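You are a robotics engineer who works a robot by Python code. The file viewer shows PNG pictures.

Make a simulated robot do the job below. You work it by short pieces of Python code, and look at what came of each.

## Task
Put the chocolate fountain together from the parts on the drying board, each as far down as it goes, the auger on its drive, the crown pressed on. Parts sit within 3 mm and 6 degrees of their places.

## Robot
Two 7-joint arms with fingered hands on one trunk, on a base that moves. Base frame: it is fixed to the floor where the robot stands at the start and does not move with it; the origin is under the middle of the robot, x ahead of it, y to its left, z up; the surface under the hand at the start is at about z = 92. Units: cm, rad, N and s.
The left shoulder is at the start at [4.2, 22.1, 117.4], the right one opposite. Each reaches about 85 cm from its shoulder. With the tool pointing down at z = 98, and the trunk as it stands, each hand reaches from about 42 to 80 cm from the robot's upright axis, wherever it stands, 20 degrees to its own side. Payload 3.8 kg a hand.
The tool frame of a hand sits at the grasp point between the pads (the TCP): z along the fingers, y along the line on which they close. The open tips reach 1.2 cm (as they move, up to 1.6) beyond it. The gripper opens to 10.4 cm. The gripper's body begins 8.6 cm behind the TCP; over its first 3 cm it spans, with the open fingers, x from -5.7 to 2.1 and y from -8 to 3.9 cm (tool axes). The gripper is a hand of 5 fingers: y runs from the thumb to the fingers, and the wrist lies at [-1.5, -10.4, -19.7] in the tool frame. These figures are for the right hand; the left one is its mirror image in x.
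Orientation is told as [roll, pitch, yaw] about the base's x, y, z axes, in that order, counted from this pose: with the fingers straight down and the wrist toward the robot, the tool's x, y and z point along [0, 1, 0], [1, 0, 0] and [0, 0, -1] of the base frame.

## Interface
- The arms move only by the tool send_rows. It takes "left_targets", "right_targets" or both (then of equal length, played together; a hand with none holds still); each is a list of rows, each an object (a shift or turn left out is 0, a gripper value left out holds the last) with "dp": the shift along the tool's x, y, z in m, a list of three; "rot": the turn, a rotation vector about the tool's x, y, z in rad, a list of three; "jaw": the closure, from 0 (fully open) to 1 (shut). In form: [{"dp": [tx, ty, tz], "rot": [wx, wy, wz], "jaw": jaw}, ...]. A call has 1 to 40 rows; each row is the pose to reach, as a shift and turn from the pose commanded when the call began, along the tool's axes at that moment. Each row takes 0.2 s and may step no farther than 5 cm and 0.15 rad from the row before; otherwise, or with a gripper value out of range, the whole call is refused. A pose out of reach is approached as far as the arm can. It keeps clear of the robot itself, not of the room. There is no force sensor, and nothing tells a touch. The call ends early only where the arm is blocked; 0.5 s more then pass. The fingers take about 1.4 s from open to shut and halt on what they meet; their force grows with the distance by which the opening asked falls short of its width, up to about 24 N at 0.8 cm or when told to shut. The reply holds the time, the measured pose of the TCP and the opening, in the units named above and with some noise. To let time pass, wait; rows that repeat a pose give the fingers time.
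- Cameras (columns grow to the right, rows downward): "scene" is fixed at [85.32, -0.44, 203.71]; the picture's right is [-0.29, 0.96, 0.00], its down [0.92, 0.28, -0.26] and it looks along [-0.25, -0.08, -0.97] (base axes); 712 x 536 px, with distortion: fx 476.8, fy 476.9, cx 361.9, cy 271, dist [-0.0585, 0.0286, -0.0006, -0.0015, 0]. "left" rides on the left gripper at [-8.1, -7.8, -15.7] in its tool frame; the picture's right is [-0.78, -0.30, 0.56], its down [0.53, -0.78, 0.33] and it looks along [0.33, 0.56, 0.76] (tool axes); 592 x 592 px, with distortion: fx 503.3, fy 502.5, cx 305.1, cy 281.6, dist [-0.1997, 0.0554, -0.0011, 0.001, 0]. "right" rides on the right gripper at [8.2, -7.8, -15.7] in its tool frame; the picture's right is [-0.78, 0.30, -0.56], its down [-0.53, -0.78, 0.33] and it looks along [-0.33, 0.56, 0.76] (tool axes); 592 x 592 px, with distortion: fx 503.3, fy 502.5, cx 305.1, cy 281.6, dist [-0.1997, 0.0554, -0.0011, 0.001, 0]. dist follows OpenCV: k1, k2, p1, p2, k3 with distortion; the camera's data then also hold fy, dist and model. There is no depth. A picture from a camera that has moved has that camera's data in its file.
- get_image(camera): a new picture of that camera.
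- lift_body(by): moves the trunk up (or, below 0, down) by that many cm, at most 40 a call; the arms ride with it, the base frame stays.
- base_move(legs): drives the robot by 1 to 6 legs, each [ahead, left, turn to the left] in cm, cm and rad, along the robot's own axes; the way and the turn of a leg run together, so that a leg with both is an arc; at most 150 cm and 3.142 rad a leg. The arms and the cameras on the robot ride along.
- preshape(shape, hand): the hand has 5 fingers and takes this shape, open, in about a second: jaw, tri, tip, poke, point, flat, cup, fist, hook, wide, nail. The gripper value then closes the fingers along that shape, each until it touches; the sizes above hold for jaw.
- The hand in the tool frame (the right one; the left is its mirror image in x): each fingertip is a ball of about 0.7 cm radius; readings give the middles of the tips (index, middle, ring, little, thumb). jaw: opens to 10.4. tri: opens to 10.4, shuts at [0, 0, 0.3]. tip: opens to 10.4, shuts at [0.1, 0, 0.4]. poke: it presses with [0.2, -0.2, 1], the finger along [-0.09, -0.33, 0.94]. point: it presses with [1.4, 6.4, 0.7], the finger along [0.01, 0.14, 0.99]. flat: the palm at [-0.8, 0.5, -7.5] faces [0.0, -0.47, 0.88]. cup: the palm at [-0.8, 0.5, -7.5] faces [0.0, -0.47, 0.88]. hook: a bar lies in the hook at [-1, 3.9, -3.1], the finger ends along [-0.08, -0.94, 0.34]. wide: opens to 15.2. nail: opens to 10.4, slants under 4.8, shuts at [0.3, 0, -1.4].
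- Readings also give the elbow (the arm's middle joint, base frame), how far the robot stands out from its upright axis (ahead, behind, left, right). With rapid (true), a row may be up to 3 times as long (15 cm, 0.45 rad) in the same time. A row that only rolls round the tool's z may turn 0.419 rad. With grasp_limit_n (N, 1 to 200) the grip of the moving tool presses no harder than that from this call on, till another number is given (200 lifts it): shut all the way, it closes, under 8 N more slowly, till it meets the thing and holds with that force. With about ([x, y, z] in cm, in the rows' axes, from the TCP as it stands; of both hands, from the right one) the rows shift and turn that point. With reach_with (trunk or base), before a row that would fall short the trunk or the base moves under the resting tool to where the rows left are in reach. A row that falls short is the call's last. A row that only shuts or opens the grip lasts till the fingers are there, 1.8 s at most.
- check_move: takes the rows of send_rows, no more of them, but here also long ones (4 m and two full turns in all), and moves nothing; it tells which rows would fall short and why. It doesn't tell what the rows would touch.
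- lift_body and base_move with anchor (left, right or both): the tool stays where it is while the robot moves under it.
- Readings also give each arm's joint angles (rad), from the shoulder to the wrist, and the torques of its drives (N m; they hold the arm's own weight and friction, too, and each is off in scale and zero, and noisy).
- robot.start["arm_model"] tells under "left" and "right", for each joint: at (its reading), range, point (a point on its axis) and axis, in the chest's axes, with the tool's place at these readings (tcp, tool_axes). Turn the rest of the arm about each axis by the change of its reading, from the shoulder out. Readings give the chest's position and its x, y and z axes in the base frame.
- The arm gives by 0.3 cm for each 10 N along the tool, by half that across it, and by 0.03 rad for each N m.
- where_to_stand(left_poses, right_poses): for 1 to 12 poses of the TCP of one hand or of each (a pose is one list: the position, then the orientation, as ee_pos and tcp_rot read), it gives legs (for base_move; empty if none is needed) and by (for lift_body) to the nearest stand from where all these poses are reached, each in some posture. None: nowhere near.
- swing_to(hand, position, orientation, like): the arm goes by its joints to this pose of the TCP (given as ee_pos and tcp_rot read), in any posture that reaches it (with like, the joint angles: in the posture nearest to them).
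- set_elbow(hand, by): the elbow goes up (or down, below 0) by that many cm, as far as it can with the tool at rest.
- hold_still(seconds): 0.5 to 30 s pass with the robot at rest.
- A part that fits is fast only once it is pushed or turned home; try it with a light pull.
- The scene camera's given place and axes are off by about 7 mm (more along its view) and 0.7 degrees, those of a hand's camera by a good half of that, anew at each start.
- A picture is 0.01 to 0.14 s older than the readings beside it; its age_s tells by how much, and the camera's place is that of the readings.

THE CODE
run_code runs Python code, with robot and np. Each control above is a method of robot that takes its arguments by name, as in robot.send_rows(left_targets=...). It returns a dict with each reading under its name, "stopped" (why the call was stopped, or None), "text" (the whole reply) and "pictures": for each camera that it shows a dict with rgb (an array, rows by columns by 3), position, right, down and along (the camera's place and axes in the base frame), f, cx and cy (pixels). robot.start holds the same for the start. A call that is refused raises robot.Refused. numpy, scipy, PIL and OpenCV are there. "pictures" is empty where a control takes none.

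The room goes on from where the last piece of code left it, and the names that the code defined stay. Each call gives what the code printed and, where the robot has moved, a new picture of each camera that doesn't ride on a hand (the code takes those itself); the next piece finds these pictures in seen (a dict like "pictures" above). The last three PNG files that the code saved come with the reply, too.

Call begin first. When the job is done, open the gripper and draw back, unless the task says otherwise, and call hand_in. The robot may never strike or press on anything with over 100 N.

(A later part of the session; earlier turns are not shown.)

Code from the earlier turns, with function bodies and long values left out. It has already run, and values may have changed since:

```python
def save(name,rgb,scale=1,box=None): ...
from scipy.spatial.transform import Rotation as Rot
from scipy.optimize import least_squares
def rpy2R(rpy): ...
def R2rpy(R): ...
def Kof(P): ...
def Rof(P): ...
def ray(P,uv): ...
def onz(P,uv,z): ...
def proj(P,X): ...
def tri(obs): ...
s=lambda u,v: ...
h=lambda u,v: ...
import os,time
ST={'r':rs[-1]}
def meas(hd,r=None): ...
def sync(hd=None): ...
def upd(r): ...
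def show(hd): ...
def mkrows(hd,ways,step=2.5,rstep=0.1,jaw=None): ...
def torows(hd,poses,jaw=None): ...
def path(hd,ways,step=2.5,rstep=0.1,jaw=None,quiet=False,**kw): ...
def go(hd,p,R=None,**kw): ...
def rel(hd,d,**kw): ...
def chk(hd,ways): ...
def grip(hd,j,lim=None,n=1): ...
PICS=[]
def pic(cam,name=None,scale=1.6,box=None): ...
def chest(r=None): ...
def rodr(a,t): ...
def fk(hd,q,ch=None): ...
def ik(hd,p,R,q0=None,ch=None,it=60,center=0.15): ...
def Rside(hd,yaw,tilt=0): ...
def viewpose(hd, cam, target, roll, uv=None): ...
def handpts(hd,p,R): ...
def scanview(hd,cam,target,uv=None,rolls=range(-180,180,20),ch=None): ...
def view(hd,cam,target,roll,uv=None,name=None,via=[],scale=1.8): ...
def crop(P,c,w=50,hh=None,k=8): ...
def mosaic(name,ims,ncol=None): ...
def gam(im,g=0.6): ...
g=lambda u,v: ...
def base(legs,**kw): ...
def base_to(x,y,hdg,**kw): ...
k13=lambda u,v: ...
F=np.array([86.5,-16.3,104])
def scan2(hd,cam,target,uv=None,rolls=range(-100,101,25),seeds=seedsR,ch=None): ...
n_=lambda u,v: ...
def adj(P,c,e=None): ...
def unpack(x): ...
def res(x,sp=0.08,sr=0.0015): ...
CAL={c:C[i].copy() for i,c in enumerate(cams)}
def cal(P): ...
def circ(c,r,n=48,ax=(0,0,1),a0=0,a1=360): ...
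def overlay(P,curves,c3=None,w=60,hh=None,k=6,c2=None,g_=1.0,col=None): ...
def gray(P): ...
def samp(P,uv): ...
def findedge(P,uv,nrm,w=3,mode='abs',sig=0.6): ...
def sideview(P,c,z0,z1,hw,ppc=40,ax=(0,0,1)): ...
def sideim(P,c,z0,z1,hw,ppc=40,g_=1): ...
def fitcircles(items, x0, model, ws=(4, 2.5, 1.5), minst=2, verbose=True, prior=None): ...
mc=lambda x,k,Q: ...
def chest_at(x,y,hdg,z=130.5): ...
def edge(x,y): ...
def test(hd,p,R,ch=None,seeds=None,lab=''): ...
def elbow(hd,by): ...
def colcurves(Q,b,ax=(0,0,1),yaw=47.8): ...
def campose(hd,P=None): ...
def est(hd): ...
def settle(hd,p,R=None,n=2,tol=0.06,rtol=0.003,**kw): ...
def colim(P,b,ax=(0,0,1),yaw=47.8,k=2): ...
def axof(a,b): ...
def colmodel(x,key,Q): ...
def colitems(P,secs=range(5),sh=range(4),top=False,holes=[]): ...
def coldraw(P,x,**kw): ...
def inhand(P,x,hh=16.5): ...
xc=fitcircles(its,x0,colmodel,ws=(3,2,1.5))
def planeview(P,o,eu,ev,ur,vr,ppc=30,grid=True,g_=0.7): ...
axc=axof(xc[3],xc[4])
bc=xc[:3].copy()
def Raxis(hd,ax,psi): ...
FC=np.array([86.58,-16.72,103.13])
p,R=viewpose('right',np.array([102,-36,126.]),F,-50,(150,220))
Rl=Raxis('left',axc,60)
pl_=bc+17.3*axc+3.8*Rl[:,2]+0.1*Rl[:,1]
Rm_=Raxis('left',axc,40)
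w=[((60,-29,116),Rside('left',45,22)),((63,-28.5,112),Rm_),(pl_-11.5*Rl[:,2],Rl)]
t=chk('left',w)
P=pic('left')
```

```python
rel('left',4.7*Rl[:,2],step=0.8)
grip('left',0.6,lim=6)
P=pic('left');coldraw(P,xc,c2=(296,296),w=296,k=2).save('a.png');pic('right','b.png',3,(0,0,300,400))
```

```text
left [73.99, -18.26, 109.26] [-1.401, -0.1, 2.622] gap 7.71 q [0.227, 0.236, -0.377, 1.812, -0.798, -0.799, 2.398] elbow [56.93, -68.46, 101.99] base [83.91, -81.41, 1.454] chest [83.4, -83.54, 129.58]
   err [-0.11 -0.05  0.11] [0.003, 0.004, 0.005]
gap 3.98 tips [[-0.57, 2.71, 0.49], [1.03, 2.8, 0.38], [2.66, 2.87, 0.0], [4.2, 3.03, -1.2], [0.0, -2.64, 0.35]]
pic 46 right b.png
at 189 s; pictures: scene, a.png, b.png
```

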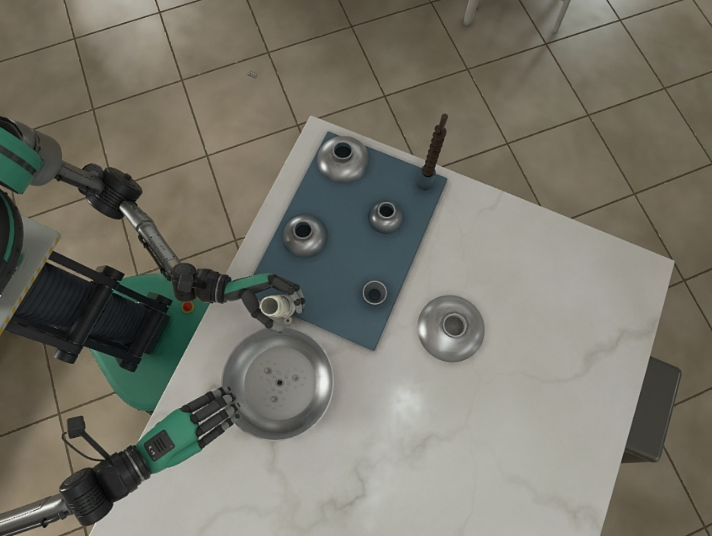

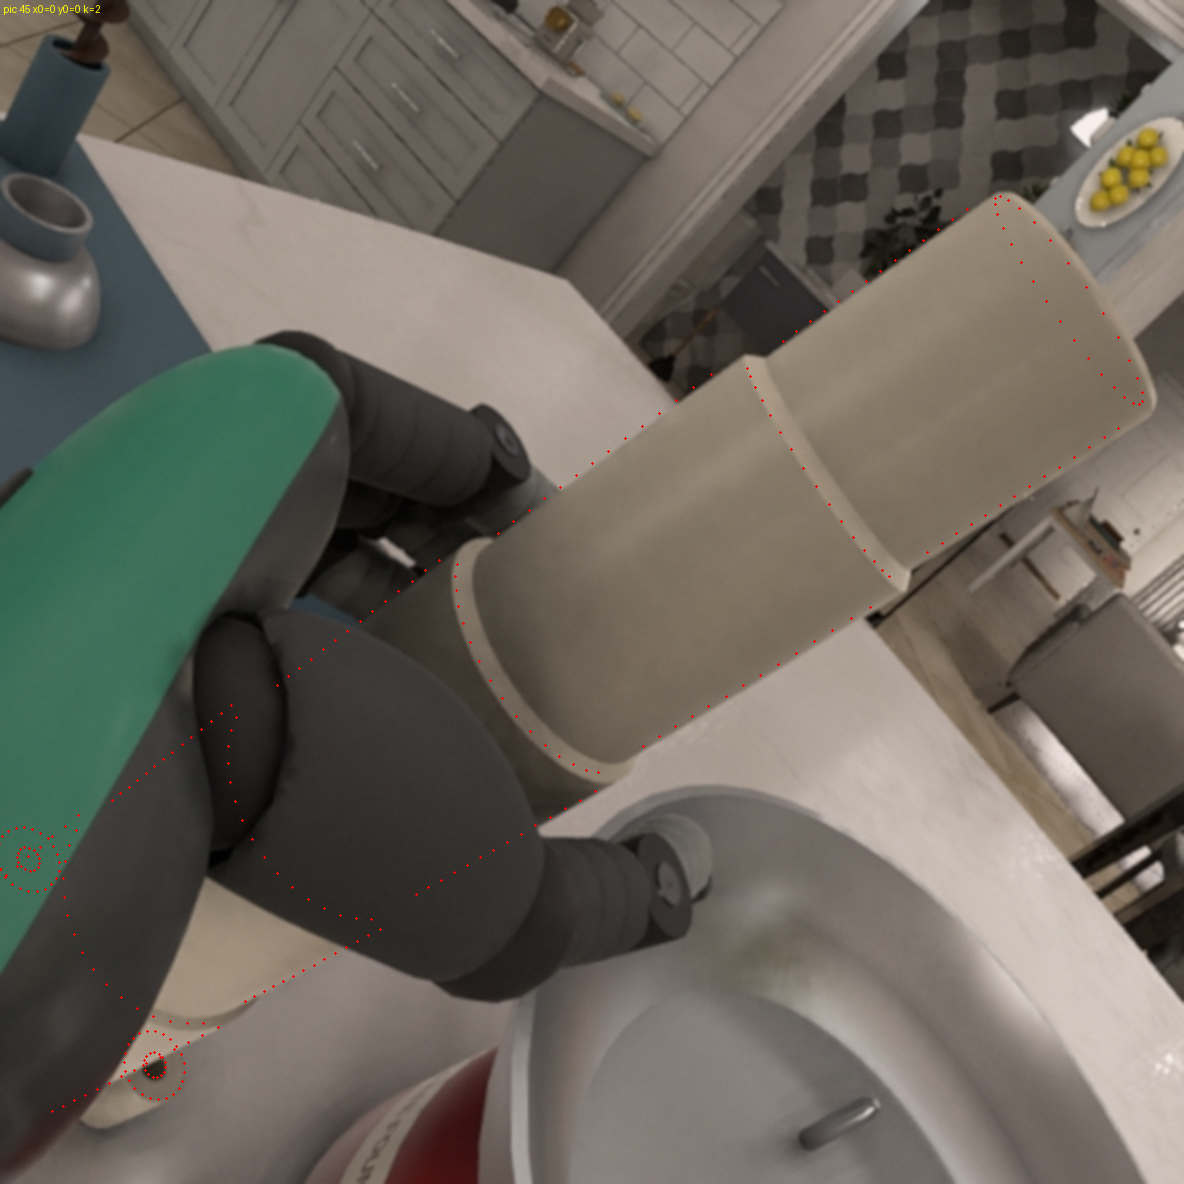

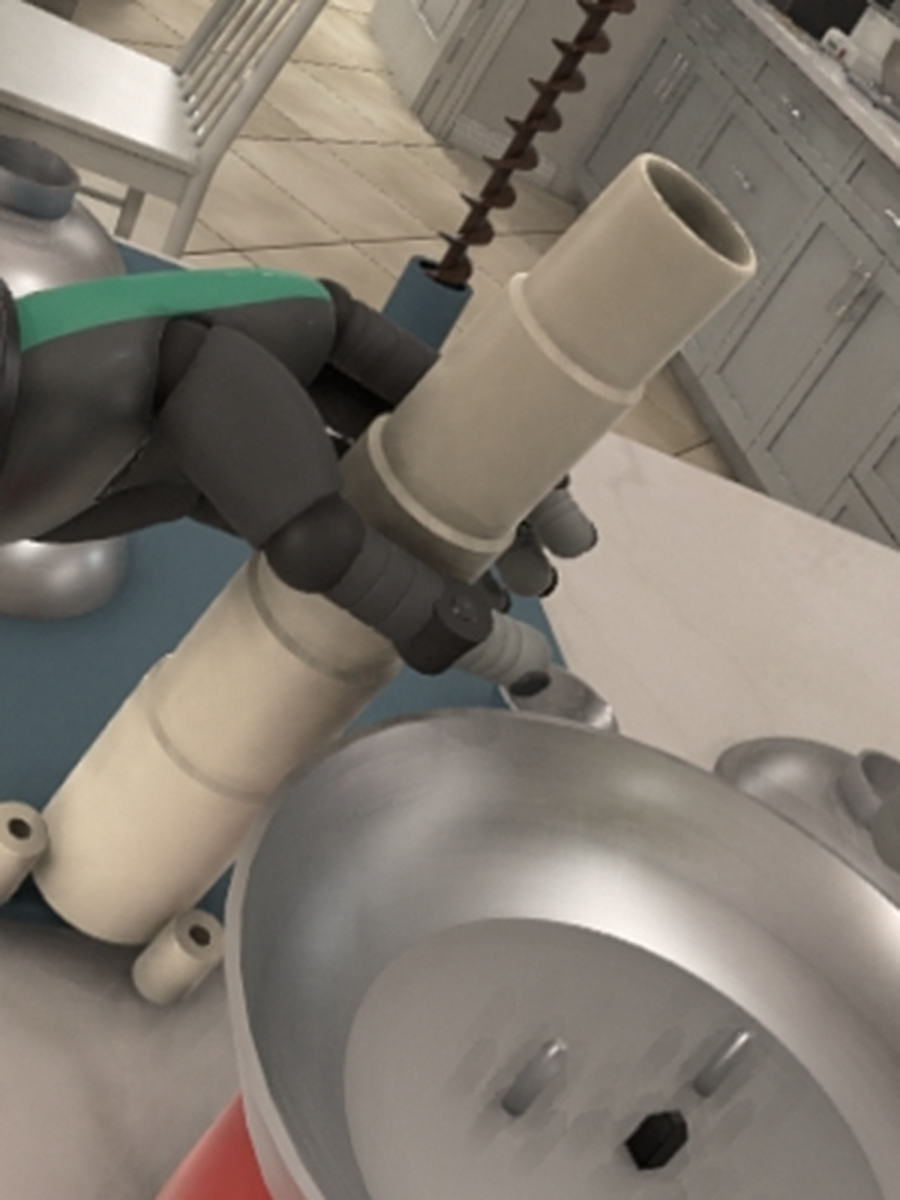

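```python
def inhand(P,x,hh=17.3):
    p,R=campose(P['cam'],P);ax=axof(x[3],x[4]);return R.T@(x[:3]+hh*ax-p),R.T@ax
def colboth(x,secsL=(3,4),shL=(2,3),secsR=range(5),shR=range(4),holesR=[],ws=(8,4,2),verbose=True):
    PL=pic('left');PR=pic('right')
    y0=x[5]
    x=fitcircles(colitems(PL,secs=secsL,sh=shL)+colitems(PR,secs=secsR,sh=shR,holes=holesR),x,colmodel,ws=ws,prior=lambda x:np.array([(x[5]-y0)*0.1]),verbose=verbose)
    a,b=inhand(PL,x);print('inhand',a,np.round(b,3).tolist(),'gap',ST['r']['left_finger_gap']);return x,PL,PR
x1,PL,PR=colboth(xc)
grip('left',1.0,lim=6,n=2)
x1,PL,PR=colboth(x1)
grip('left',1.0,lim=14,n=2)
x1,PL,PR=colboth(x1)
rel('left',1.0*axc,step=0.4)
x1[:3]+=axc
for i in range(4):
    x1,PL,PR=colboth(x1)
    if i==0:PLa=PL
    if i<3:upd(robot.hold_still(seconds=5))
print(ST['r']['left_fingertips'])
mosaic('a.png',[coldraw(PLa,x1,c2=(296,296),w=296,k=1),coldraw(PL,x1,c2=(296,296),w=296,k=1)]);coldraw(PR,x1,c2=(150,200),w=150,hh=200,k=3).save('b.png')
```

```text
fit [69.476, -22.785, 92.825, 0.176, 0.098, 151.102] n 225 med 0.46
inhand [ 0.31 -0.02 -3.3 ] [-1.0, -0.003, 0.0] gap 3.98
gap 1.2 tips [[-0.58, 0.94, 0.41], [1.05, 0.65, 0.29], [2.74, 0.37, 0.12], [4.29, 1.99, -1.18], [-0.05, -1.91, 0.34]]
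fit [69.551, -22.863, 92.601, 0.174, 0.096, 151.102] n 200 med 0.35
inhand [ 0.52 -0.13 -3.37] [-1.0, -0.002, -0.003] gap 1.2
gap 1.16 tips [[-0.46, 0.69, 0.25], [1.02, 0.28, 0.11], [2.8, 0.23, -0.13], [4.36, 1.8, -1.31], [-0.06, -1.23, 0.11]]
fit [70.267, -23.463, 92.775, 0.142, 0.109, 151.102] n 228 med 0.46
inhand [ 0.34 -0.43 -3.59] [-0.999, 0.034, -0.006] gap 1.16
left [74.04, -18.06, 110.23] [-1.403, -0.1, 2.618] gap 1.06 q [0.239, 0.232, -0.375, 1.826, -0.775, -0.815, 2.37] elbow [57.16, -67.83, 102.31] base [83.91, -81.41, 1.453] chest [83.38, -83.53, 129.58]
   err [-0.23  0.05  0.1 ] [0.005, 0.003, 0.001]
fit [70.517, -23.289, 93.602, 0.131, 0.106, 151.102] n 215 med 0.46
inhand [ 0.22 -0.53 -3.51] [-0.999, 0.039, -0.011] gap 1.06
fit [70.495, -23.186, 93.426, 0.123, 0.107, 151.102] n 223 med 0.38
inhand [ 0.39 -0.32 -3.46] [-0.999, 0.047, -0.014] gap 0.98
fit [70.448, -23.273, 93.434, 0.121, 0.112, 151.102] n 236 med 0.5
inhand [ 0.4  -0.26 -3.5 ] [-0.999, 0.05, -0.011] gap 1.04
fit [70.511, -23.252, 93.445, 0.118, 0.112, 151.102] n 236 med 0.42
inhand [ 0.38 -0.26 -3.48] [-0.999, 0.053, -0.012] gap 0.95
[[-0.69, 0.83, 0.43], [1.02, 0.28, 0.11], [2.7, 0.24, -0.07], [4.29, 1.77, -1.28], [-0.03, -1.48, 0.18]]
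at 208 s; pictures: scene, a.png, b.png
```

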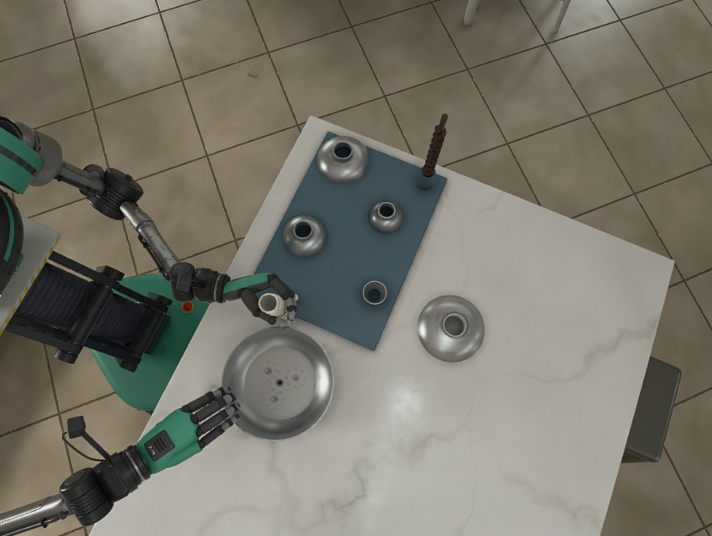

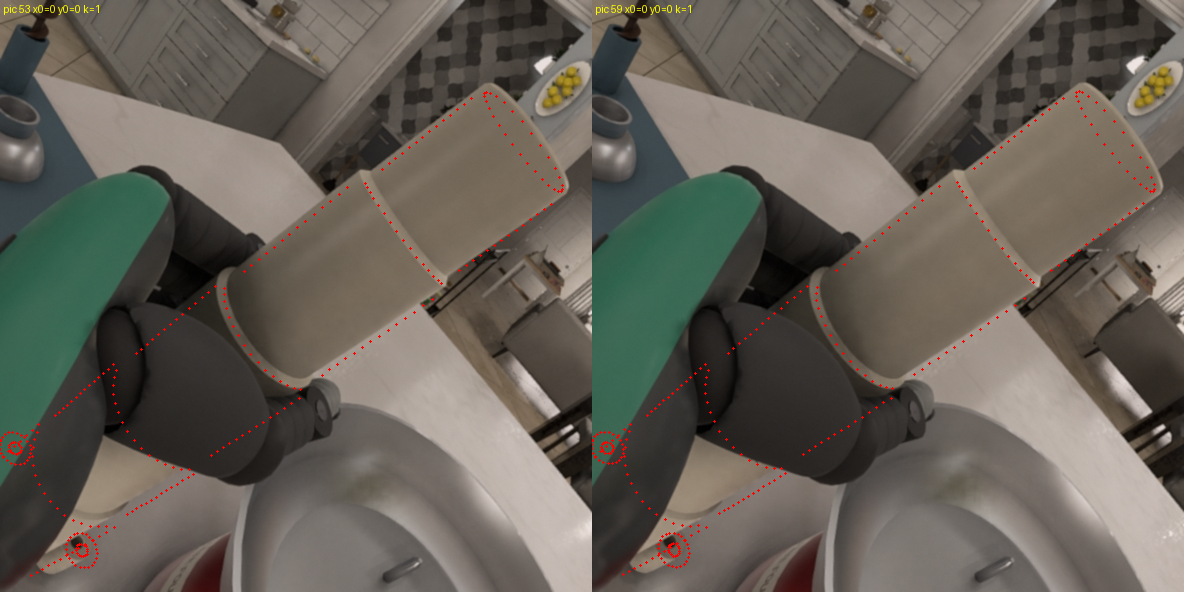

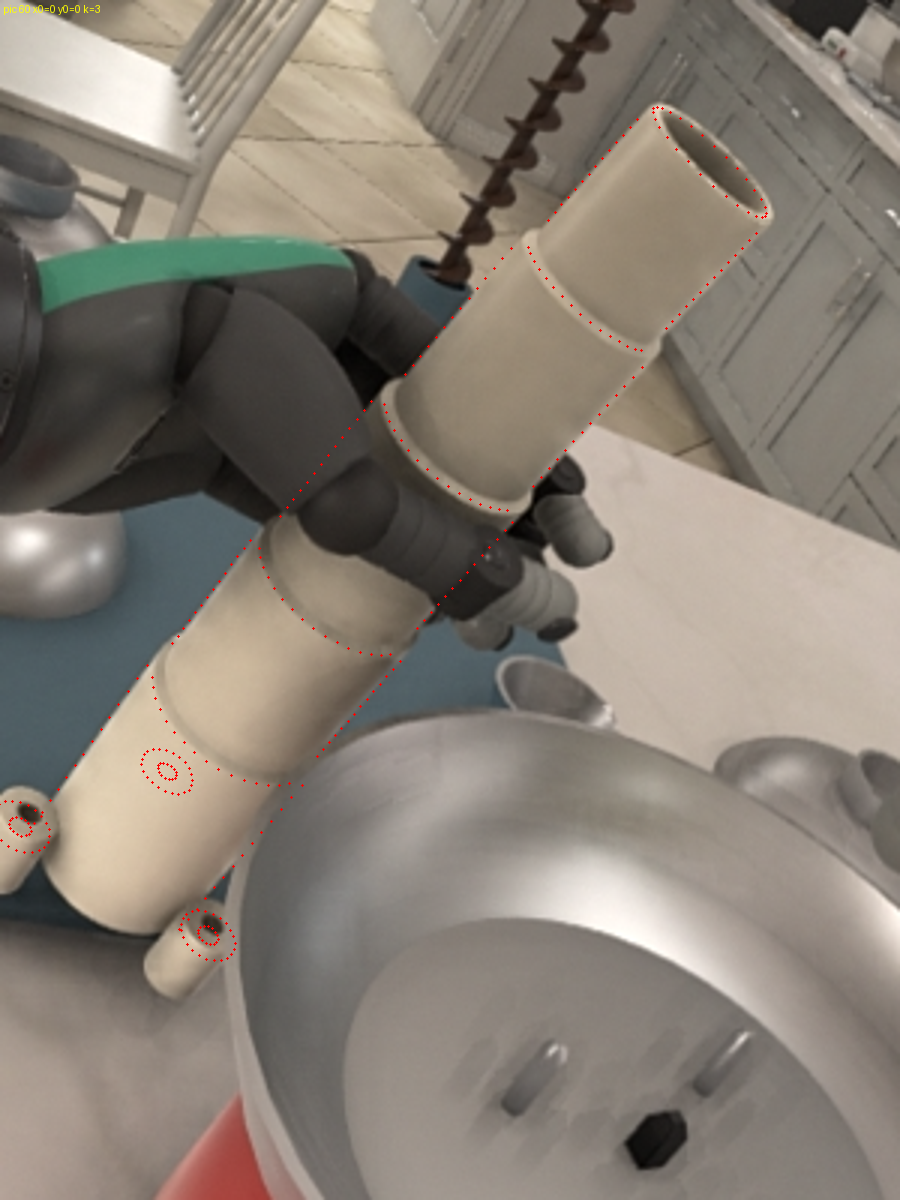

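```python
def colT(x):
    ax=axof(x[3],x[4]);u=circ(np.zeros(3),1,2,ax,x[5],x[5])[0];return np.array(x[:3]),np.array([u,np.cross(ax,u),ax]).T
def Tcol(b,R):
    ax=R[:,2];u=np.cross([0,1,0],ax);u/=np.linalg.norm(u);v=np.cross(ax,u)
    return np.r_[b,ax[0]/ax[2],ax[1]/ax[2],np.degrees(np.arctan2(R[:,0]@v,R[:,0]@u))]
def setheld(hd,b,R):
    global HELD
    p,Rh=est(hd);HELD=(Rh.T@(b-p),Rh.T@R)
def handfor(b,R):
    Rh=R@HELD[1].T;return np.array(b)-Rh@HELD[0],Rh
def heldnow(hd):
    p,Rh=est(hd);return p+Rh@HELD[0],Rh@HELD[1]
Rz=lambda d:Rot.from_euler('z',d,degrees=True).as_matrix()
setheld('left',*colT(x1))
view('right',(104,-39,127),FC+[0,0,5],-50,uv=(130,220))
w=[handfor((69,-23.5,95),Rz(151)),handfor((68.5,-23.5,109.5),Rz(140))]
print(chk('left',w))
path('left',w,step=1.0,rstep=0.04)
x1=Tcol(*heldnow('left'));print(x1)
PL=pic('left');PR=pic('right')
mosaic('a.png',[coldraw(PL,x1,c2=(296,296),w=296,k=1),coldraw(PR,x1,c2=(296,296),w=296,k=1)])
```

```text
right [101.25, -22.02, 118.23] [-0.28, -0.405, 2.518] gap 8.48 q [1.365, 0.853, -1.199, 1.597, 1.576, -0.693, -0.461] elbow [128.28, -64.15, 125.94] base [83.91, -81.41, 1.453] chest [83.21, -83.8, 129.64]
  he [  8.14  -7.81 -15.79] [0.0017, 0.0047, -0.0005] cmd err [ 0.08 -0.08 -0.08]
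every row is in reach
left fingertips at the last pose, as now bent (base frame): [[70.2, -19.8, 128.0], [70.4, -20.3, 126.2], [70.1, -20.4, 124.6], [68.2, -20.4, 123.1], [71.8, -21.5, 127.3]]
left [70.52, -20.69, 127.17] [-1.559, -0.057, 2.425] gap 1.04 q [0.382, 0.546, -0.25, 2.136, -0.138, -0.881, 2.201] elbow [48.77, -63.97, 106.98] base [83.91, -81.41, 1.454] chest [83.21, -83.78, 129.59]
   err [-0.1  -0.04  0.07] [0.003, 0.002, -0.003]
[ 68.38 -23.5  109.68   0.    -0.   139.85]
at 214 s; pictures: scene, a.png
```

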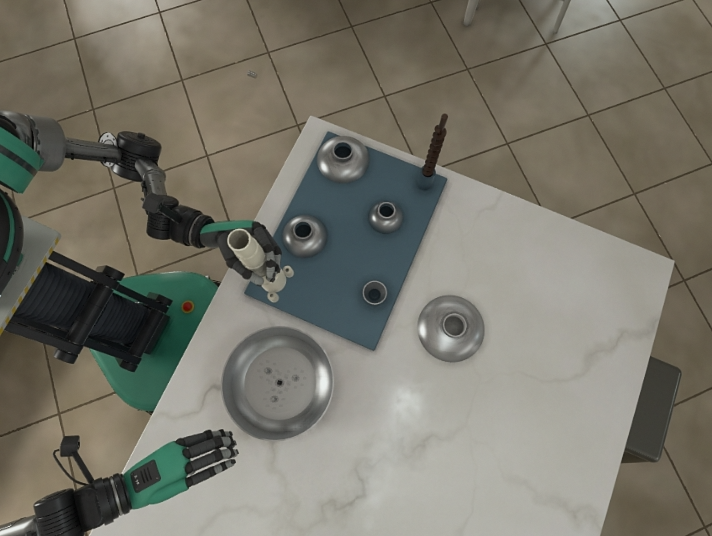

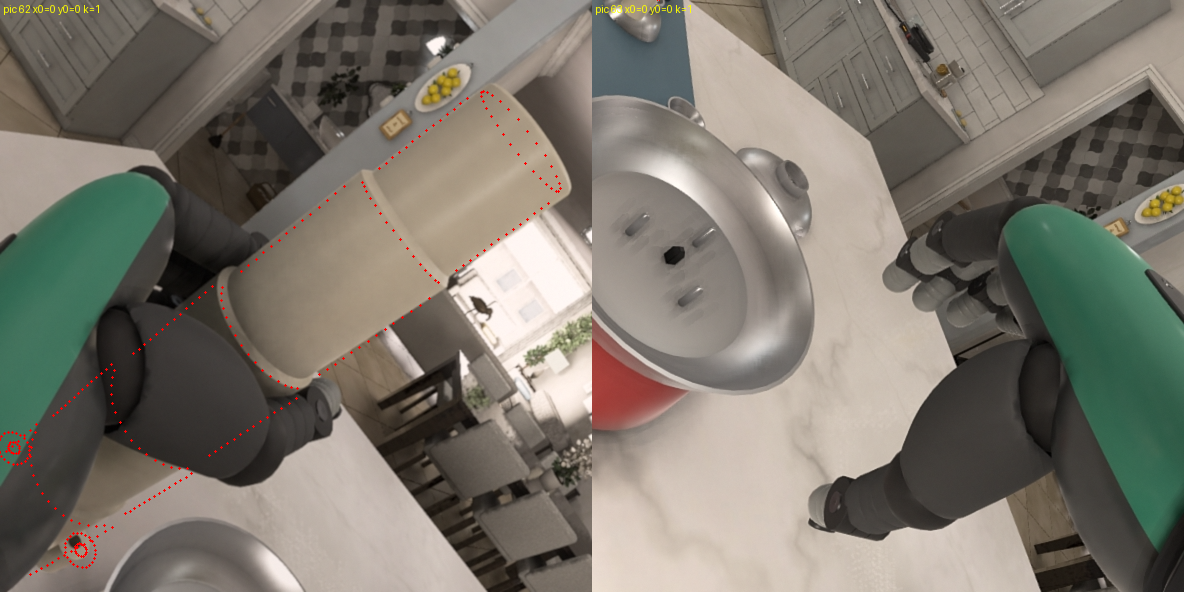

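```python
PREF=PR
w=[handfor((FC[0],FC[1],109.5),Rz(122.7)),handfor((FC[0],FC[1],107.5),Rz(122.7))]
print(chk('left',w))
path('left',w,step=1.2,rstep=0.04)
upd(robot.hold_still(seconds=0.5))
x1=Tcol(*heldnow('left'));print(x1)
PL=pic('left');PR=pic('right')
coldraw(PL,x1).save('a.png');coldraw(PR,x1,c2=(190,200),w=190,hh=200,k=3).save('b.png')
```

```text
every row is in reach
left fingertips at the last pose, as now bent (base frame): [[89.2, -13.8, 126.0], [89.3, -14.2, 124.1], [89.0, -14.4, 122.4], [87.2, -13.7, 121.1], [90.2, -15.7, 125.2]]
left [89.28, -14.6, 125.3] [-1.556, -0.057, 2.128] gap 1.04 q [0.724, 0.257, -0.564, 1.646, -0.119, -0.632, 2.145] elbow [58.44, -56.04, 109.59] base [83.91, -81.41, 1.454] chest [83.37, -83.78, 129.5]
   err [-0.17  0.03  0.2 ] [0.002, 0.004, 0.002]
[ 86.35 -16.66 107.82   0.    -0.   122.84]
at 219 s; pictures: scene, a.png, b.png
```

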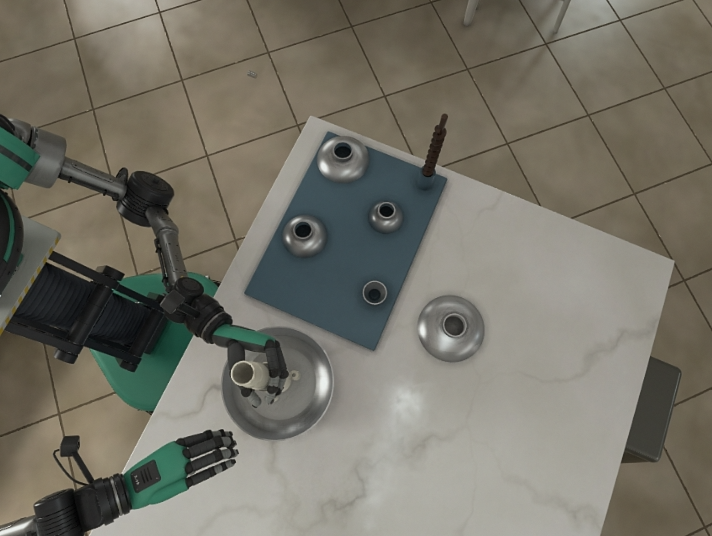

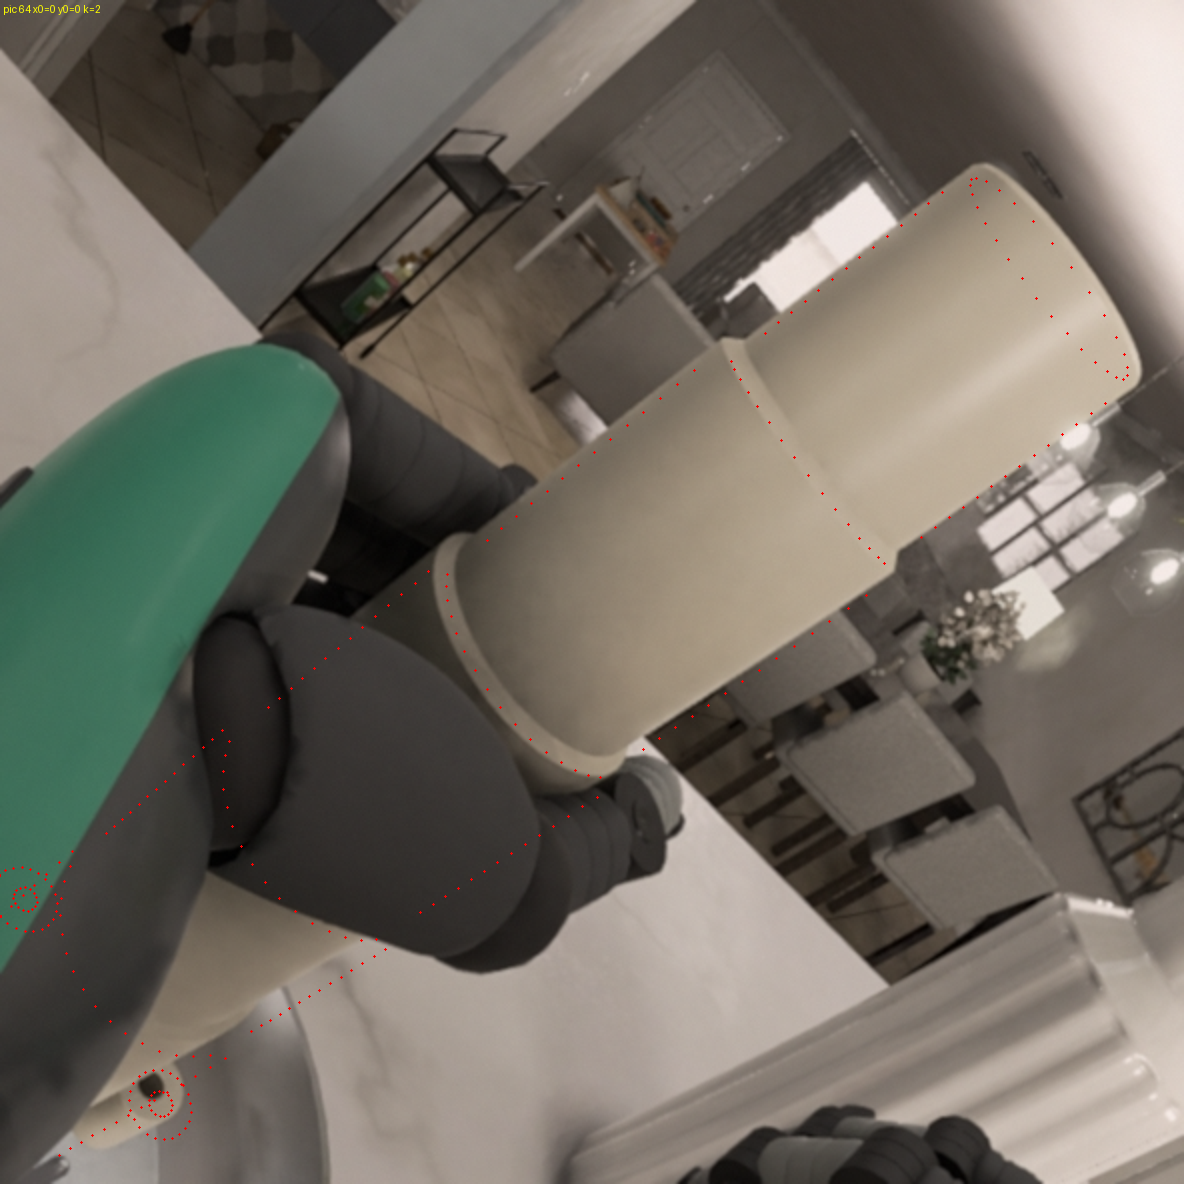

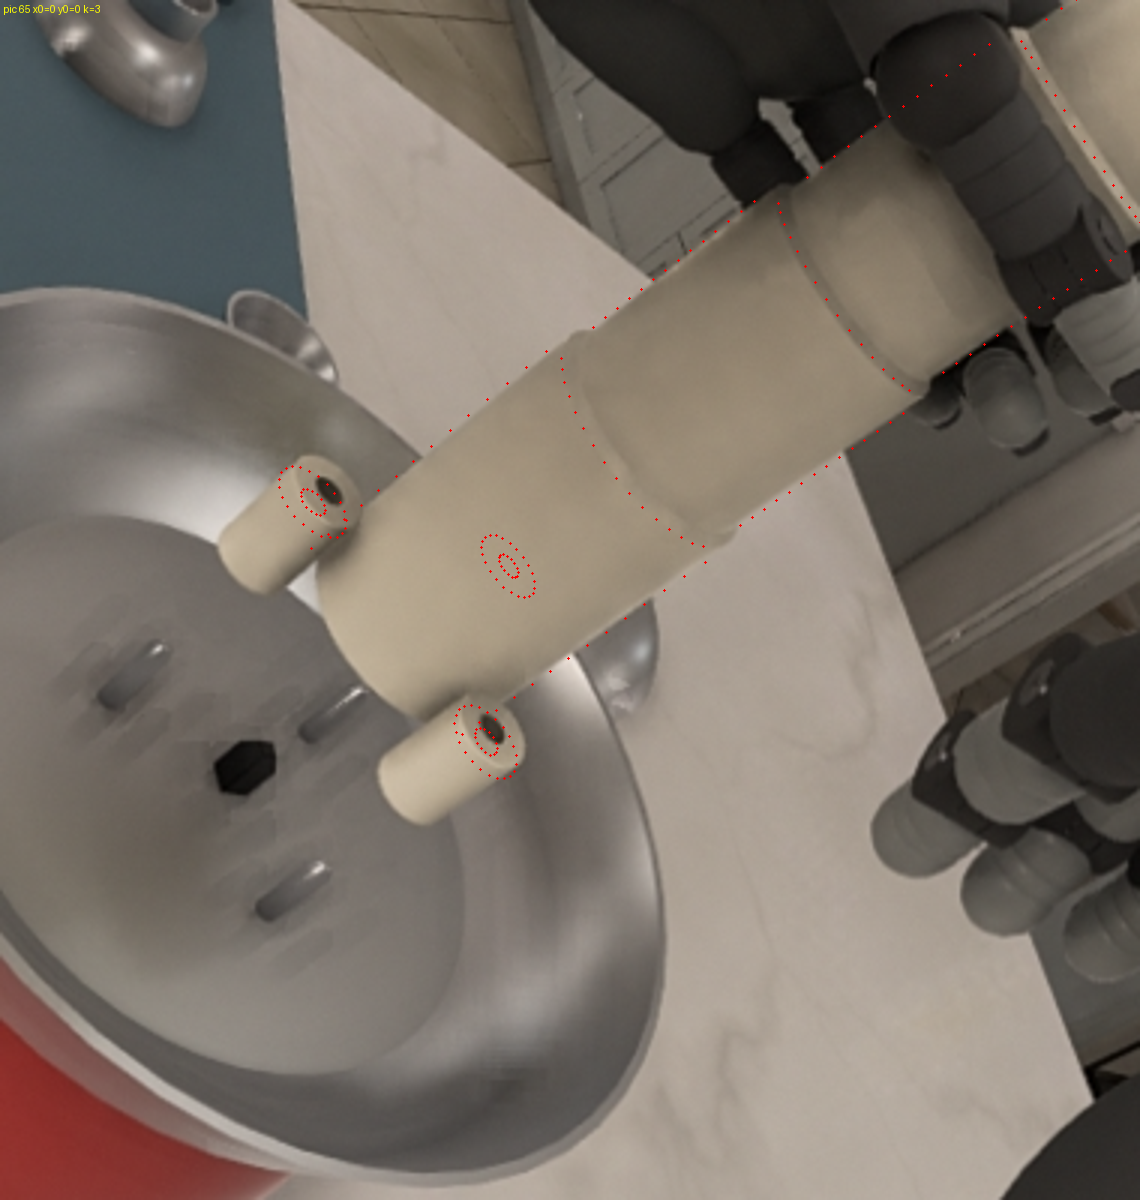

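```python
def bundle(items,x0,model,ws=(4,2.5,1.5),minst=2,prior=None,sp=0.07,sr=0.0015,pts=[],store=True,fs=0.4,wt=1.0):
    Ps=[]
    for P,_,_ in list(items)+list(pts):
        if not any(P is Q for Q in Ps):Ps.append(P)
    ix=lambda P:[i for i,Q in enumerate(Ps) if Q is P][0]
    n=len(x0);z=np.r_[x0,np.concatenate([P.get('e',np.zeros(6)) for P in Ps])]
    cq=lambda z:[adj(P,CAL[P['cam']],z[n+6*i:n+6*i+6]) for i,P in enumerate(Ps)]
    for w in ws:
        Qs=cq(z);data=[]
        for P,key,mode in items:
            i=ix(P);Q=Qs[i];uv=proj(Q,model(z[:n],key,Q));t=np.gradient(uv,axis=0);nrm=np.c_[t[:,1],-t[:,0]];nrm/=np.linalg.norm(nrm,axis=1)[:,None]+1e-9
            tt,st=findedge(P,uv,nrm,w,mode);ok=st>(minst if mode not in('ridge','dark') else minst/2)
            if 'mask' in P: ok&=~P['mask'][np.clip(uv[:,1],0,591).astype(int),np.clip(uv[:,0],0,591).astype(int)]
            if ok.any():data.append((i,key,ok,(uv+tt[:,None]*nrm)[ok],nrm[ok]))
        pi=[(ix(P),key,np.array(uv)) for P,key,uv in pts]
        def rs(z):
            Qs=cq(z)
            o=[((proj(Qs[i],model(z[:n],key,Qs[i]))[ok]-m)*nr).sum(1) for i,key,ok,m,nr in data]
            o=np.concatenate(o) if o else np.zeros(0)
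            o=np.sign(o)*fs*np.sqrt(np.log1p((o/fs)**2))/0.4*wt
            o=[o]+[(proj(Qs[i],model(z[:n],key,Qs[i]))[0]-uv)/0.3 for i,key,uv in pi]+[(z[n:].reshape(-1,6)/np.array([sp]*3+[sr]*3)).ravel()]
            if prior is not None:o.append(prior(z[:n]))
            return np.concatenate(o)
        so=least_squares(rs,z,x_scale='jac',max_nfev=12);z=so.x
    if store:
        for i,P in enumerate(Ps):P['e']=z[n+6*i:n+6*i+6].copy()
    try: sd=np.sqrt(np.diag(np.linalg.inv(so.jac.T@so.jac)))[:n]
    except Exception: sd=np.zeros(n)
    print('bundle',np.round(z[:n],3).tolist(),'\n  sd',np.round(sd,3).tolist(),'n',len(so.fun),'med',round(float(np.median(np.abs(so.fun))),2))
    return z[:n]
# column geometry: r0..r4, shoulders h0..h3, top, foot circle, foot height, foot radius
GC=np.array([2.56,2.36,2.15,1.94,1.73,8.9,13.85,18.85,23.8,27.7,3.42,2.8,0.85])
def colm(x,key,Q,G=None):
    G=GC if G is None else G
    b=x[:3];ax=axof(x[3],x[4]);d=b-Q['position'];d=d-ax*(d@ax);D=np.linalg.norm(d);d/=D;u=np.cross(d,ax)
    hs=np.r_[3.5,G[5:10]]
    def sil(b,r,sg,z0,z1,n):
        d=b-Q['position'];d=d-ax*(d@ax);D=np.linalg.norm(d);d/=D;u=np.cross(d,ax)
        sn=r/D;return b+r*(sg*u*np.sqrt(1-sn*sn)-d*sn)+np.outer(np.linspace(z0,z1,n),ax)
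    if key[0]=='s': return sil(b,G[key[1]],key[2],hs[key[1]]+.5,hs[key[1]+1]-.6,10)
    if key[0]=='sh':
        r=(G[key[1]]+G[key[1]+1])/2;a=np.linspace(-1.1,1.1,10)
        return b+G[5+key[1]]*ax+r*(np.outer(np.sin(a),u)-np.outer(np.cos(a),d))
    if key[0]=='top': return circ(b+G[9]*ax,G[4]-0.08,24,ax)
    c=circ(b,G[10],3,ax,x[5],x[5]+240)[key[1]]
    if key[0]=='hole': return circ(c+G[11]*ax,0.31,13,ax)
    if key[0]=='hc': return (c+G[11]*ax)[None]
    if key[0]=='fs': return sil(c,G[12],key[2],0.3,G[11]-.4,8)
    if key[0]=='fb':
        d=c-Q['position'];d=d-ax*(d@ax);d/=np.linalg.norm(d);u=np.cross(d,ax);a=np.linspace(-1.2,1.2,10)
        return c+G[12]*(np.outer(np.sin(a),u)-np.outer(np.cos(a),d))
    if key[0]=='ftop': return circ(c+G[11]*ax,G[12],20,ax)
def citems(P,secs=range(5),sh=range(4),top=False,feet=[],holes=None,tag=()):
    holes=feet if holes is None else holes
    o=[(P,('s',i,sg)+tag,'abs') for i in secs for sg in(-1,1)]+[(P,('sh',i)+tag,'ridge') for i in sh]+([(P,('top',)+tag,'ridge')] if top else [])
    o+=[(P,('hole',i)+tag,'abs') for i in holes]
    for i in feet:o+=[(P,('fs',i,-1)+tag,'abs'),(P,('fs',i,1)+tag,'abs'),(P,('fb',i)+tag,'abs')]
    return o
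def cdraw(P,x,extra=[],**kw):
    Q=cal(P);cv=[colm(x,k,Q) for _,k,_ in citems(P,top=True,feet=range(3))]+[colm(x,('ftop',i),Q) for i in range(3)]
    kw=kw or dict(c2=(296,296),w=296,k=2)
    return overlay(P,[np.vstack(cv)]+extra,**kw)
def m2(x,key,Q):
    if key[-1]=='A':return colm(np.r_[x[0],x[1],x[2],0,0,x[3]],key,Q,x[10:])
    return colm(x[4:10],key,Q,x[10:])
A=('A',);B=('B',)
its=citems(PICS[2],top=True,feet=[0,1],tag=A)+citems(PICS[3],feet=[0,1],tag=A)+citems(PICS[4],top=True,feet=[0,1],tag=A)+citems(PICS[7],top=True,feet=[0,1],tag=A)+citems(PICS[25],secs=(2,3,4),sh=(1,2,3),feet=[2],tag=A)+citems(PICS[5],secs=(),sh=(),top=True,holes=[0,1],tag=A)
its+=citems(PICS[33],feet=[0,1],tag=B)+citems(PICS[34],top=True,feet=[0,1],tag=B)+citems(PICS[44],top=True,secs=(0,1,3,4),sh=(2,3),feet=[2],holes=[1,2],tag=B)
t=time.time()
xx=bundle(its,np.r_[34.95,10.67,91.83,47.8,xc,GC],m2,ws=(3,2,1.5));print(time.time()-t)
GC=xx[10:].copy()
mosaic('a.png',[cdraw(PICS[3],np.r_[xx[:3],0,0,xx[3]],c2=(345,250),w=90,hh=220,k=3),cdraw(PICS[44],xx[4:10],c2=(130,190),w=130,hh=160,k=4)])
```

```text
bundle [34.849, 10.701, 92.092, 48.429, 69.608, -22.949, 92.922, 0.171, 0.102, 150.917, 2.565, 2.372, 2.162, 1.958, 1.753, 8.627, 13.644, 18.636, 23.631, 27.508, 3.4, 2.602, 0.909] 
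  sd [0.035, 0.035, 0.055, 0.091, 0.051, 0.058, 0.063, 0.001, 0.001, 0.116, 0.005, 0.004, 0.004, 0.003, 0.003, 0.015, 0.02, 0.024, 0.028, 0.032, 0.005, 0.009, 0.003] n 1626 med 0.47
337.1772289276123
at 219 s; pictures: none, as the robot has not moved
```

```python
def cr(a,b): return np.array([a[1]*b[2]-a[2]*b[1],a[2]*b[0]-a[0]*b[2],a[0]*b[1]-a[1]*b[0]])
def nz(a): return a/np.sqrt(a@a)
def Rof(P):
    if 'R' in P: return P['R']
    M=np.array([P['right'],P['down'],P['along']]).T;U,_,V=np.linalg.svd(M);P['R']=U@V;return P['R']
def rv(w):
    t=np.sqrt(w@w);return np.eye(3) if t<1e-12 else rodr(w/t,t)
def adj(P,c,e=None):
    R=Rof(P);p=np.array(P['position'])+R@c[:3];R=R@rv(c[3:])
    if e is not None:p=p+e[:3];R=rv(e[3:])@R
    Q=dict(P);Q.update(position=p,R=R,right=R[:,0],down=R[:,1],along=R[:,2]);return Q
def circ(c,r,n=48,ax=(0,0,1),a0=0,a1=360):
    ax=nz(np.array(ax,float));u=nz(cr((0,1,0),ax));v=cr(ax,u);a=np.radians(a0+(a1-a0)*np.arange(n)/(n-1))[:,None]
    return np.asarray(c)+r*(np.cos(a)*u+np.sin(a)*v)
def vframe(b,ax,Q):
    d=b-Q['position'];d=d-ax*(d@ax);D=np.sqrt(d@d);d=d/D;return d,cr(d,ax),D
def sil(b,ax,Q,r,sg,z0,z1,n):
    d,u,D=vframe(b,ax,Q);sn=r/D;return b+r*(sg*u*np.sqrt(1-sn*sn)-d*sn)+(z0+(z1-z0)*np.arange(n)/(n-1))[:,None]*ax
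def arc(b,ax,Q,r,a=1.1,n=10,back=False):
    d,u,D=vframe(b,ax,Q);t=(-a+2*a*np.arange(n)/(n-1))[:,None];return b+r*(np.sin(t)*u-np.cos(t)*d)*(-1 if back else 1)
def colm(x,key,Q,G=None):
    G=GC if G is None else G
    b=x[:3];ax=nz(np.array([x[3],x[4],1.]));k=key[0]
    if k=='s':
        i=key[1];return sil(b,ax,Q,G[i],key[2],(3.5 if i==0 else G[4+i])+.5,G[5+i]-.6,10)
    if k=='sh': return arc(b+G[5+key[1]]*ax,ax,Q,(G[key[1]]+G[key[1]+1])/2)
    if k=='top': return circ(b+G[9]*ax,G[4]-0.08,24,ax)
    c=circ(b,G[10],3,ax,x[5],x[5]+240)[key[1]]
    if k=='hole': return circ(c+G[11]*ax,0.31,13,ax)
    if k=='hc': return (c+G[11]*ax)[None]
    if k=='fs': return sil(c,ax,Q,G[12],key[2],0.3,G[11]-.4,8)
    if k=='fb': return arc(c,ax,Q,G[12],1.2)
    if k=='ftop': return circ(c+G[11]*ax,G[12],20,ax)
def bundle(items,x0,model,ws=(4,2.5,1.5),minst=2,prior=None,sp=0.07,sr=0.0015,pts=[],store=True,fs=0.4,sig=0.5,quiet=False):
    Ps=[]
    for P,_,_ in list(items)+list(pts):
        if not any(P is Q for Q in Ps):Ps.append(P)
    ix=lambda P:[i for i,Q in enumerate(Ps) if Q is P][0]
    n=len(x0);x=np.array(x0,float);E=np.array([P.get('e',np.zeros(6)) for P in Ps]);N=n+6*len(Ps);pw=1/np.array([sp]*3+[sr]*3)
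    for w in ws:
        Qs=[adj(P,CAL[P['cam']],e) for P,e in zip(Ps,E)];data=[[] for P in Ps]
        for P,key,mode in items:
            i=ix(P);Q=Qs[i];uv=proj(Q,model(x,key,Q));t=np.gradient(uv,axis=0);nrm=np.c_[t[:,1],-t[:,0]];nrm/=np.linalg.norm(nrm,axis=1)[:,None]+1e-9
            tt,st=findedge(P,uv,nrm,w,mode);ok=st>(minst if mode not in('ridge','dark') else minst/2)
            if 'mask' in P: ok&=~P['mask'][np.clip(uv[:,1],0,591).astype(int),np.clip(uv[:,0],0,591).astype(int)]
            if ok.any():data[i].append((key,np.where(ok)[0],(uv+tt[:,None]*nrm)[ok],nrm[ok],np.full(ok.sum(),True)))
        for P,key,uv in pts:data[ix(P)].append((key,np.array([0,0]),np.array([uv,uv],float),np.eye(2),np.array([False,False])))
        for it in range(3):
            Js=[];rs=[];rob=[]
            for i,dd in enumerate(data):
                if not dd:continue
                Q=adj(Ps[i],CAL[Ps[i]['cam']],E[i]);M=np.vstack([d[2] for d in dd]);Nr=np.vstack([d[3] for d in dd]);rob.append(np.concatenate([d[4] for d in dd]))
                XX=lambda x:np.vstack([model(x,d[0],Q)[d[1]] for d in dd]);X=XX(x);f=lambda Q,X:((proj(Q,X)-M)*Nr).sum(1);r=f(Q,X);J=np.zeros((len(r),N))
                for k in range(n):x2=x.copy();x2[k]+=1e-5;J[:,k]=(f(Q,XX(x2))-r)/1e-5
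                for k in range(6):e=E[i].copy();e[k]+=1e-6;J[:,n+6*i+k]=(f(adj(Ps[i],CAL[Ps[i]['cam']],e),X)-r)/1e-6
                Js.append(J);rs.append(r)
            J=np.vstack(Js);r=np.concatenate(rs);rob=np.concatenate(rob)
            Jp=np.zeros((6*len(Ps),N));Jp[:,n:]=np.diag(np.tile(pw,len(Ps)));rp=(E*pw).ravel()
            if prior is not None:
                r0=prior(x);J0=np.zeros((len(r0),N))
                for k in range(n):x2=x.copy();x2[k]+=1e-5;J0[:,k]=(prior(x2)-r0)/1e-5
                Jp=np.vstack([Jp,J0]);rp=np.r_[rp,r0]
            dz=np.zeros(N)
            for k in range(8):
                sc=max(fs,w/2*0.6**(k+3*it))
                W=np.where(rob,1/(1+((r+J@dz)/sc)**2)/sig**2,1/0.2**2)
                H=J.T@(J*W[:,None])+Jp.T@Jp+1e-6*np.eye(N);dz=-np.linalg.solve(H,J.T@(W*r)+Jp.T@rp)
            x+=dz[:n];E+=dz[n:].reshape(-1,6)
    if store:
        for P,e in zip(Ps,E):P['e']=e.copy()
    if not quiet:print('bundle',np.round(x,3).tolist(),'\n  sd',np.round(np.sqrt(np.diag(np.linalg.inv(H)))[:n],3).tolist(),'n',len(r),'med',round(float(np.median(np.abs(r))),2))
    return x
mosaic('p.png',[crop(PICS[17],(133,222),62,62,6)[0],crop(PICS[18],(133,226),62,62,6)[0],crop(PICS[19],(145,250),62,62,6)[0],crop(PICS[44],(210,385),62,62,6)[0]],2)
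```

```text
at 219 s; pictures: p.png
```

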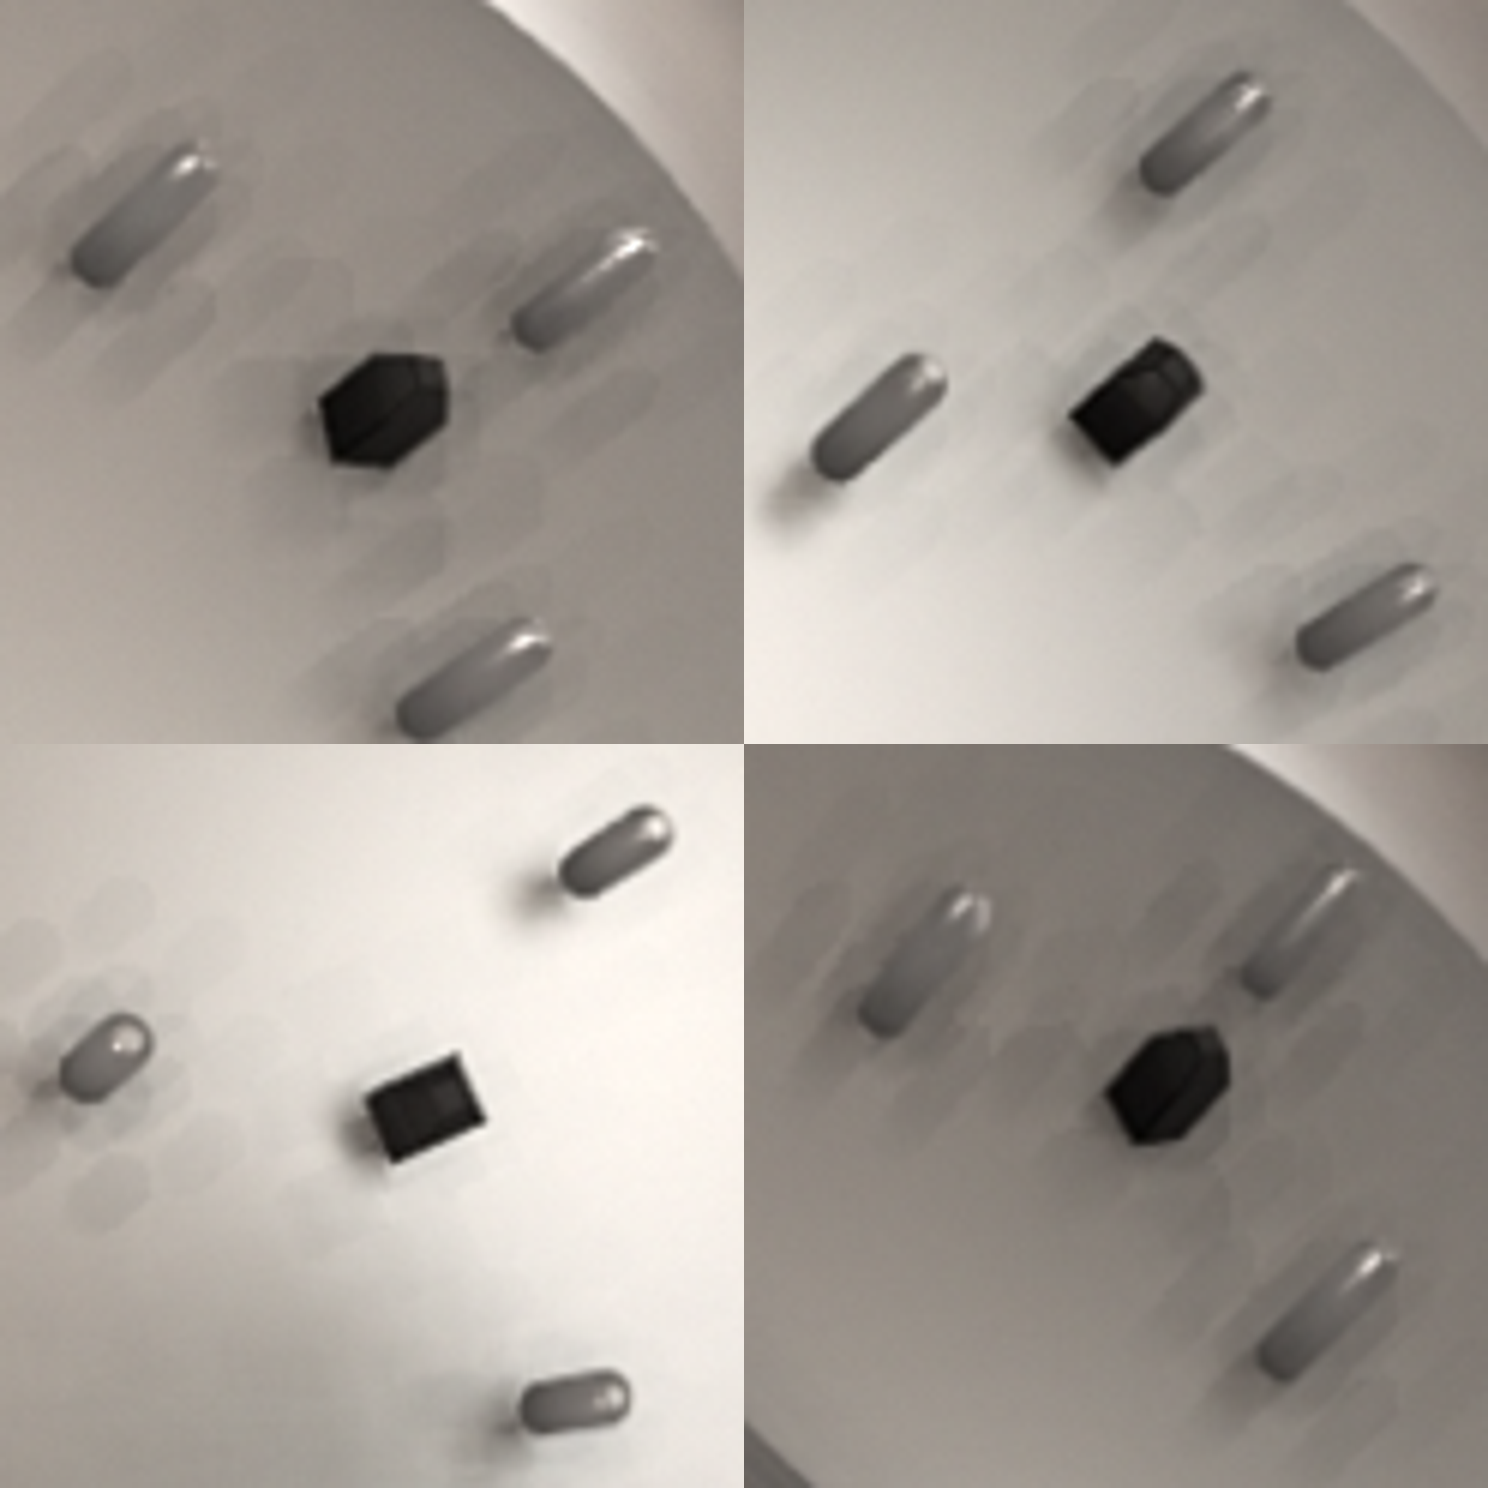

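```python
UZ=np.array([0,0,1.])
def fm(x,key,Q):
    # x: cx,cy,floor z,pin yaw,pin circle,pin r,pin h(ball centre),floor r,drive half,drive yaw,drive h
    c=x[:3];k=key[0]
    if k=='floor':return circ(c,x[7],70)
    if k in('ps','pb','pt'):
        a=np.radians(x[3]+120*key[1]);b=c+x[4]*np.array([np.cos(a),np.sin(a),0])
        if k=='ps':return sil(b,UZ,Q,x[5],key[2],0.1,x[6],7)
        if k=='pb':return arc(b,UZ,Q,x[5],1.2,6)
        t=b+x[6]*UZ;d=nz(t-Q['position']);u=nz(cr(d,UZ));v=cr(u,d);a=np.linspace(-1.2,1.2,6)[:,None];return t+x[5]*(np.sin(a)*u+np.cos(a)*v)
    cs=circ(c,x[8]*2**.5,5,UZ,x[9]+45,x[9]+405)[:4];d,u,D=vframe(c,UZ,Q)
    if k=='ds':
        s_=(cs-c)@u*key[1];return cs[s_.argmax()]+np.linspace(0.1,x[10],5)[:,None]*UZ
    if k=='db':
        mids=(cs+np.roll(cs,-1,0))/2;j=np.argsort((mids-c)@d)[key[1]];return cs[j]+np.linspace(.2,.8,5)[:,None]*(cs[(j+1)%4]-cs[j])
def fitems(P,pins=range(3),drive=True,floor=True,tips=True):
    o=[(P,('floor',),'abs')] if floor else []
    for i in pins:o+=[(P,('ps',i,-1),'abs'),(P,('ps',i,1),'abs'),(P,('pb',i),'abs')]+([(P,('pt',i),'abs')] if tips else [])
    if drive:o+=[(P,('ds',-1),'abs'),(P,('ds',1),'abs'),(P,('db',0),'abs')]
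    return o
t=time.time()
GF=bundle(sum([fitems(PICS[i]) for i in (17,18,19,44,63)],[]),[86.58,-16.72,103.13,2.7,3.4,0.29,1.9,7.37,0.36,0,0.8],fm,ws=(3,2,1.5),minst=1.5);print(time.time()-t)
def fcurves(P):
    Q=cal(P);return np.vstack([fm(GF,k,Q) for _,k,_ in fitems(P)])
mosaic('p.png',[overlay(PICS[i],[fcurves(PICS[i])],c3=FC+[0,0,1],w=62,k=6) for i in (17,18,19,63)],2)
```

```text
bundle [86.616, -16.765, 103.191, 2.398, 3.381, 0.295, 1.853, 7.353, 0.387, 2.194, -117.073] 
  sd [0.052, 0.083, 0.107, 0.067, 0.013, 0.003, 0.016, 0.028, 0.006, 1.931, 47.471] n 708 med 0.11
1.781301498413086
at 219 s; pictures: p.png
```

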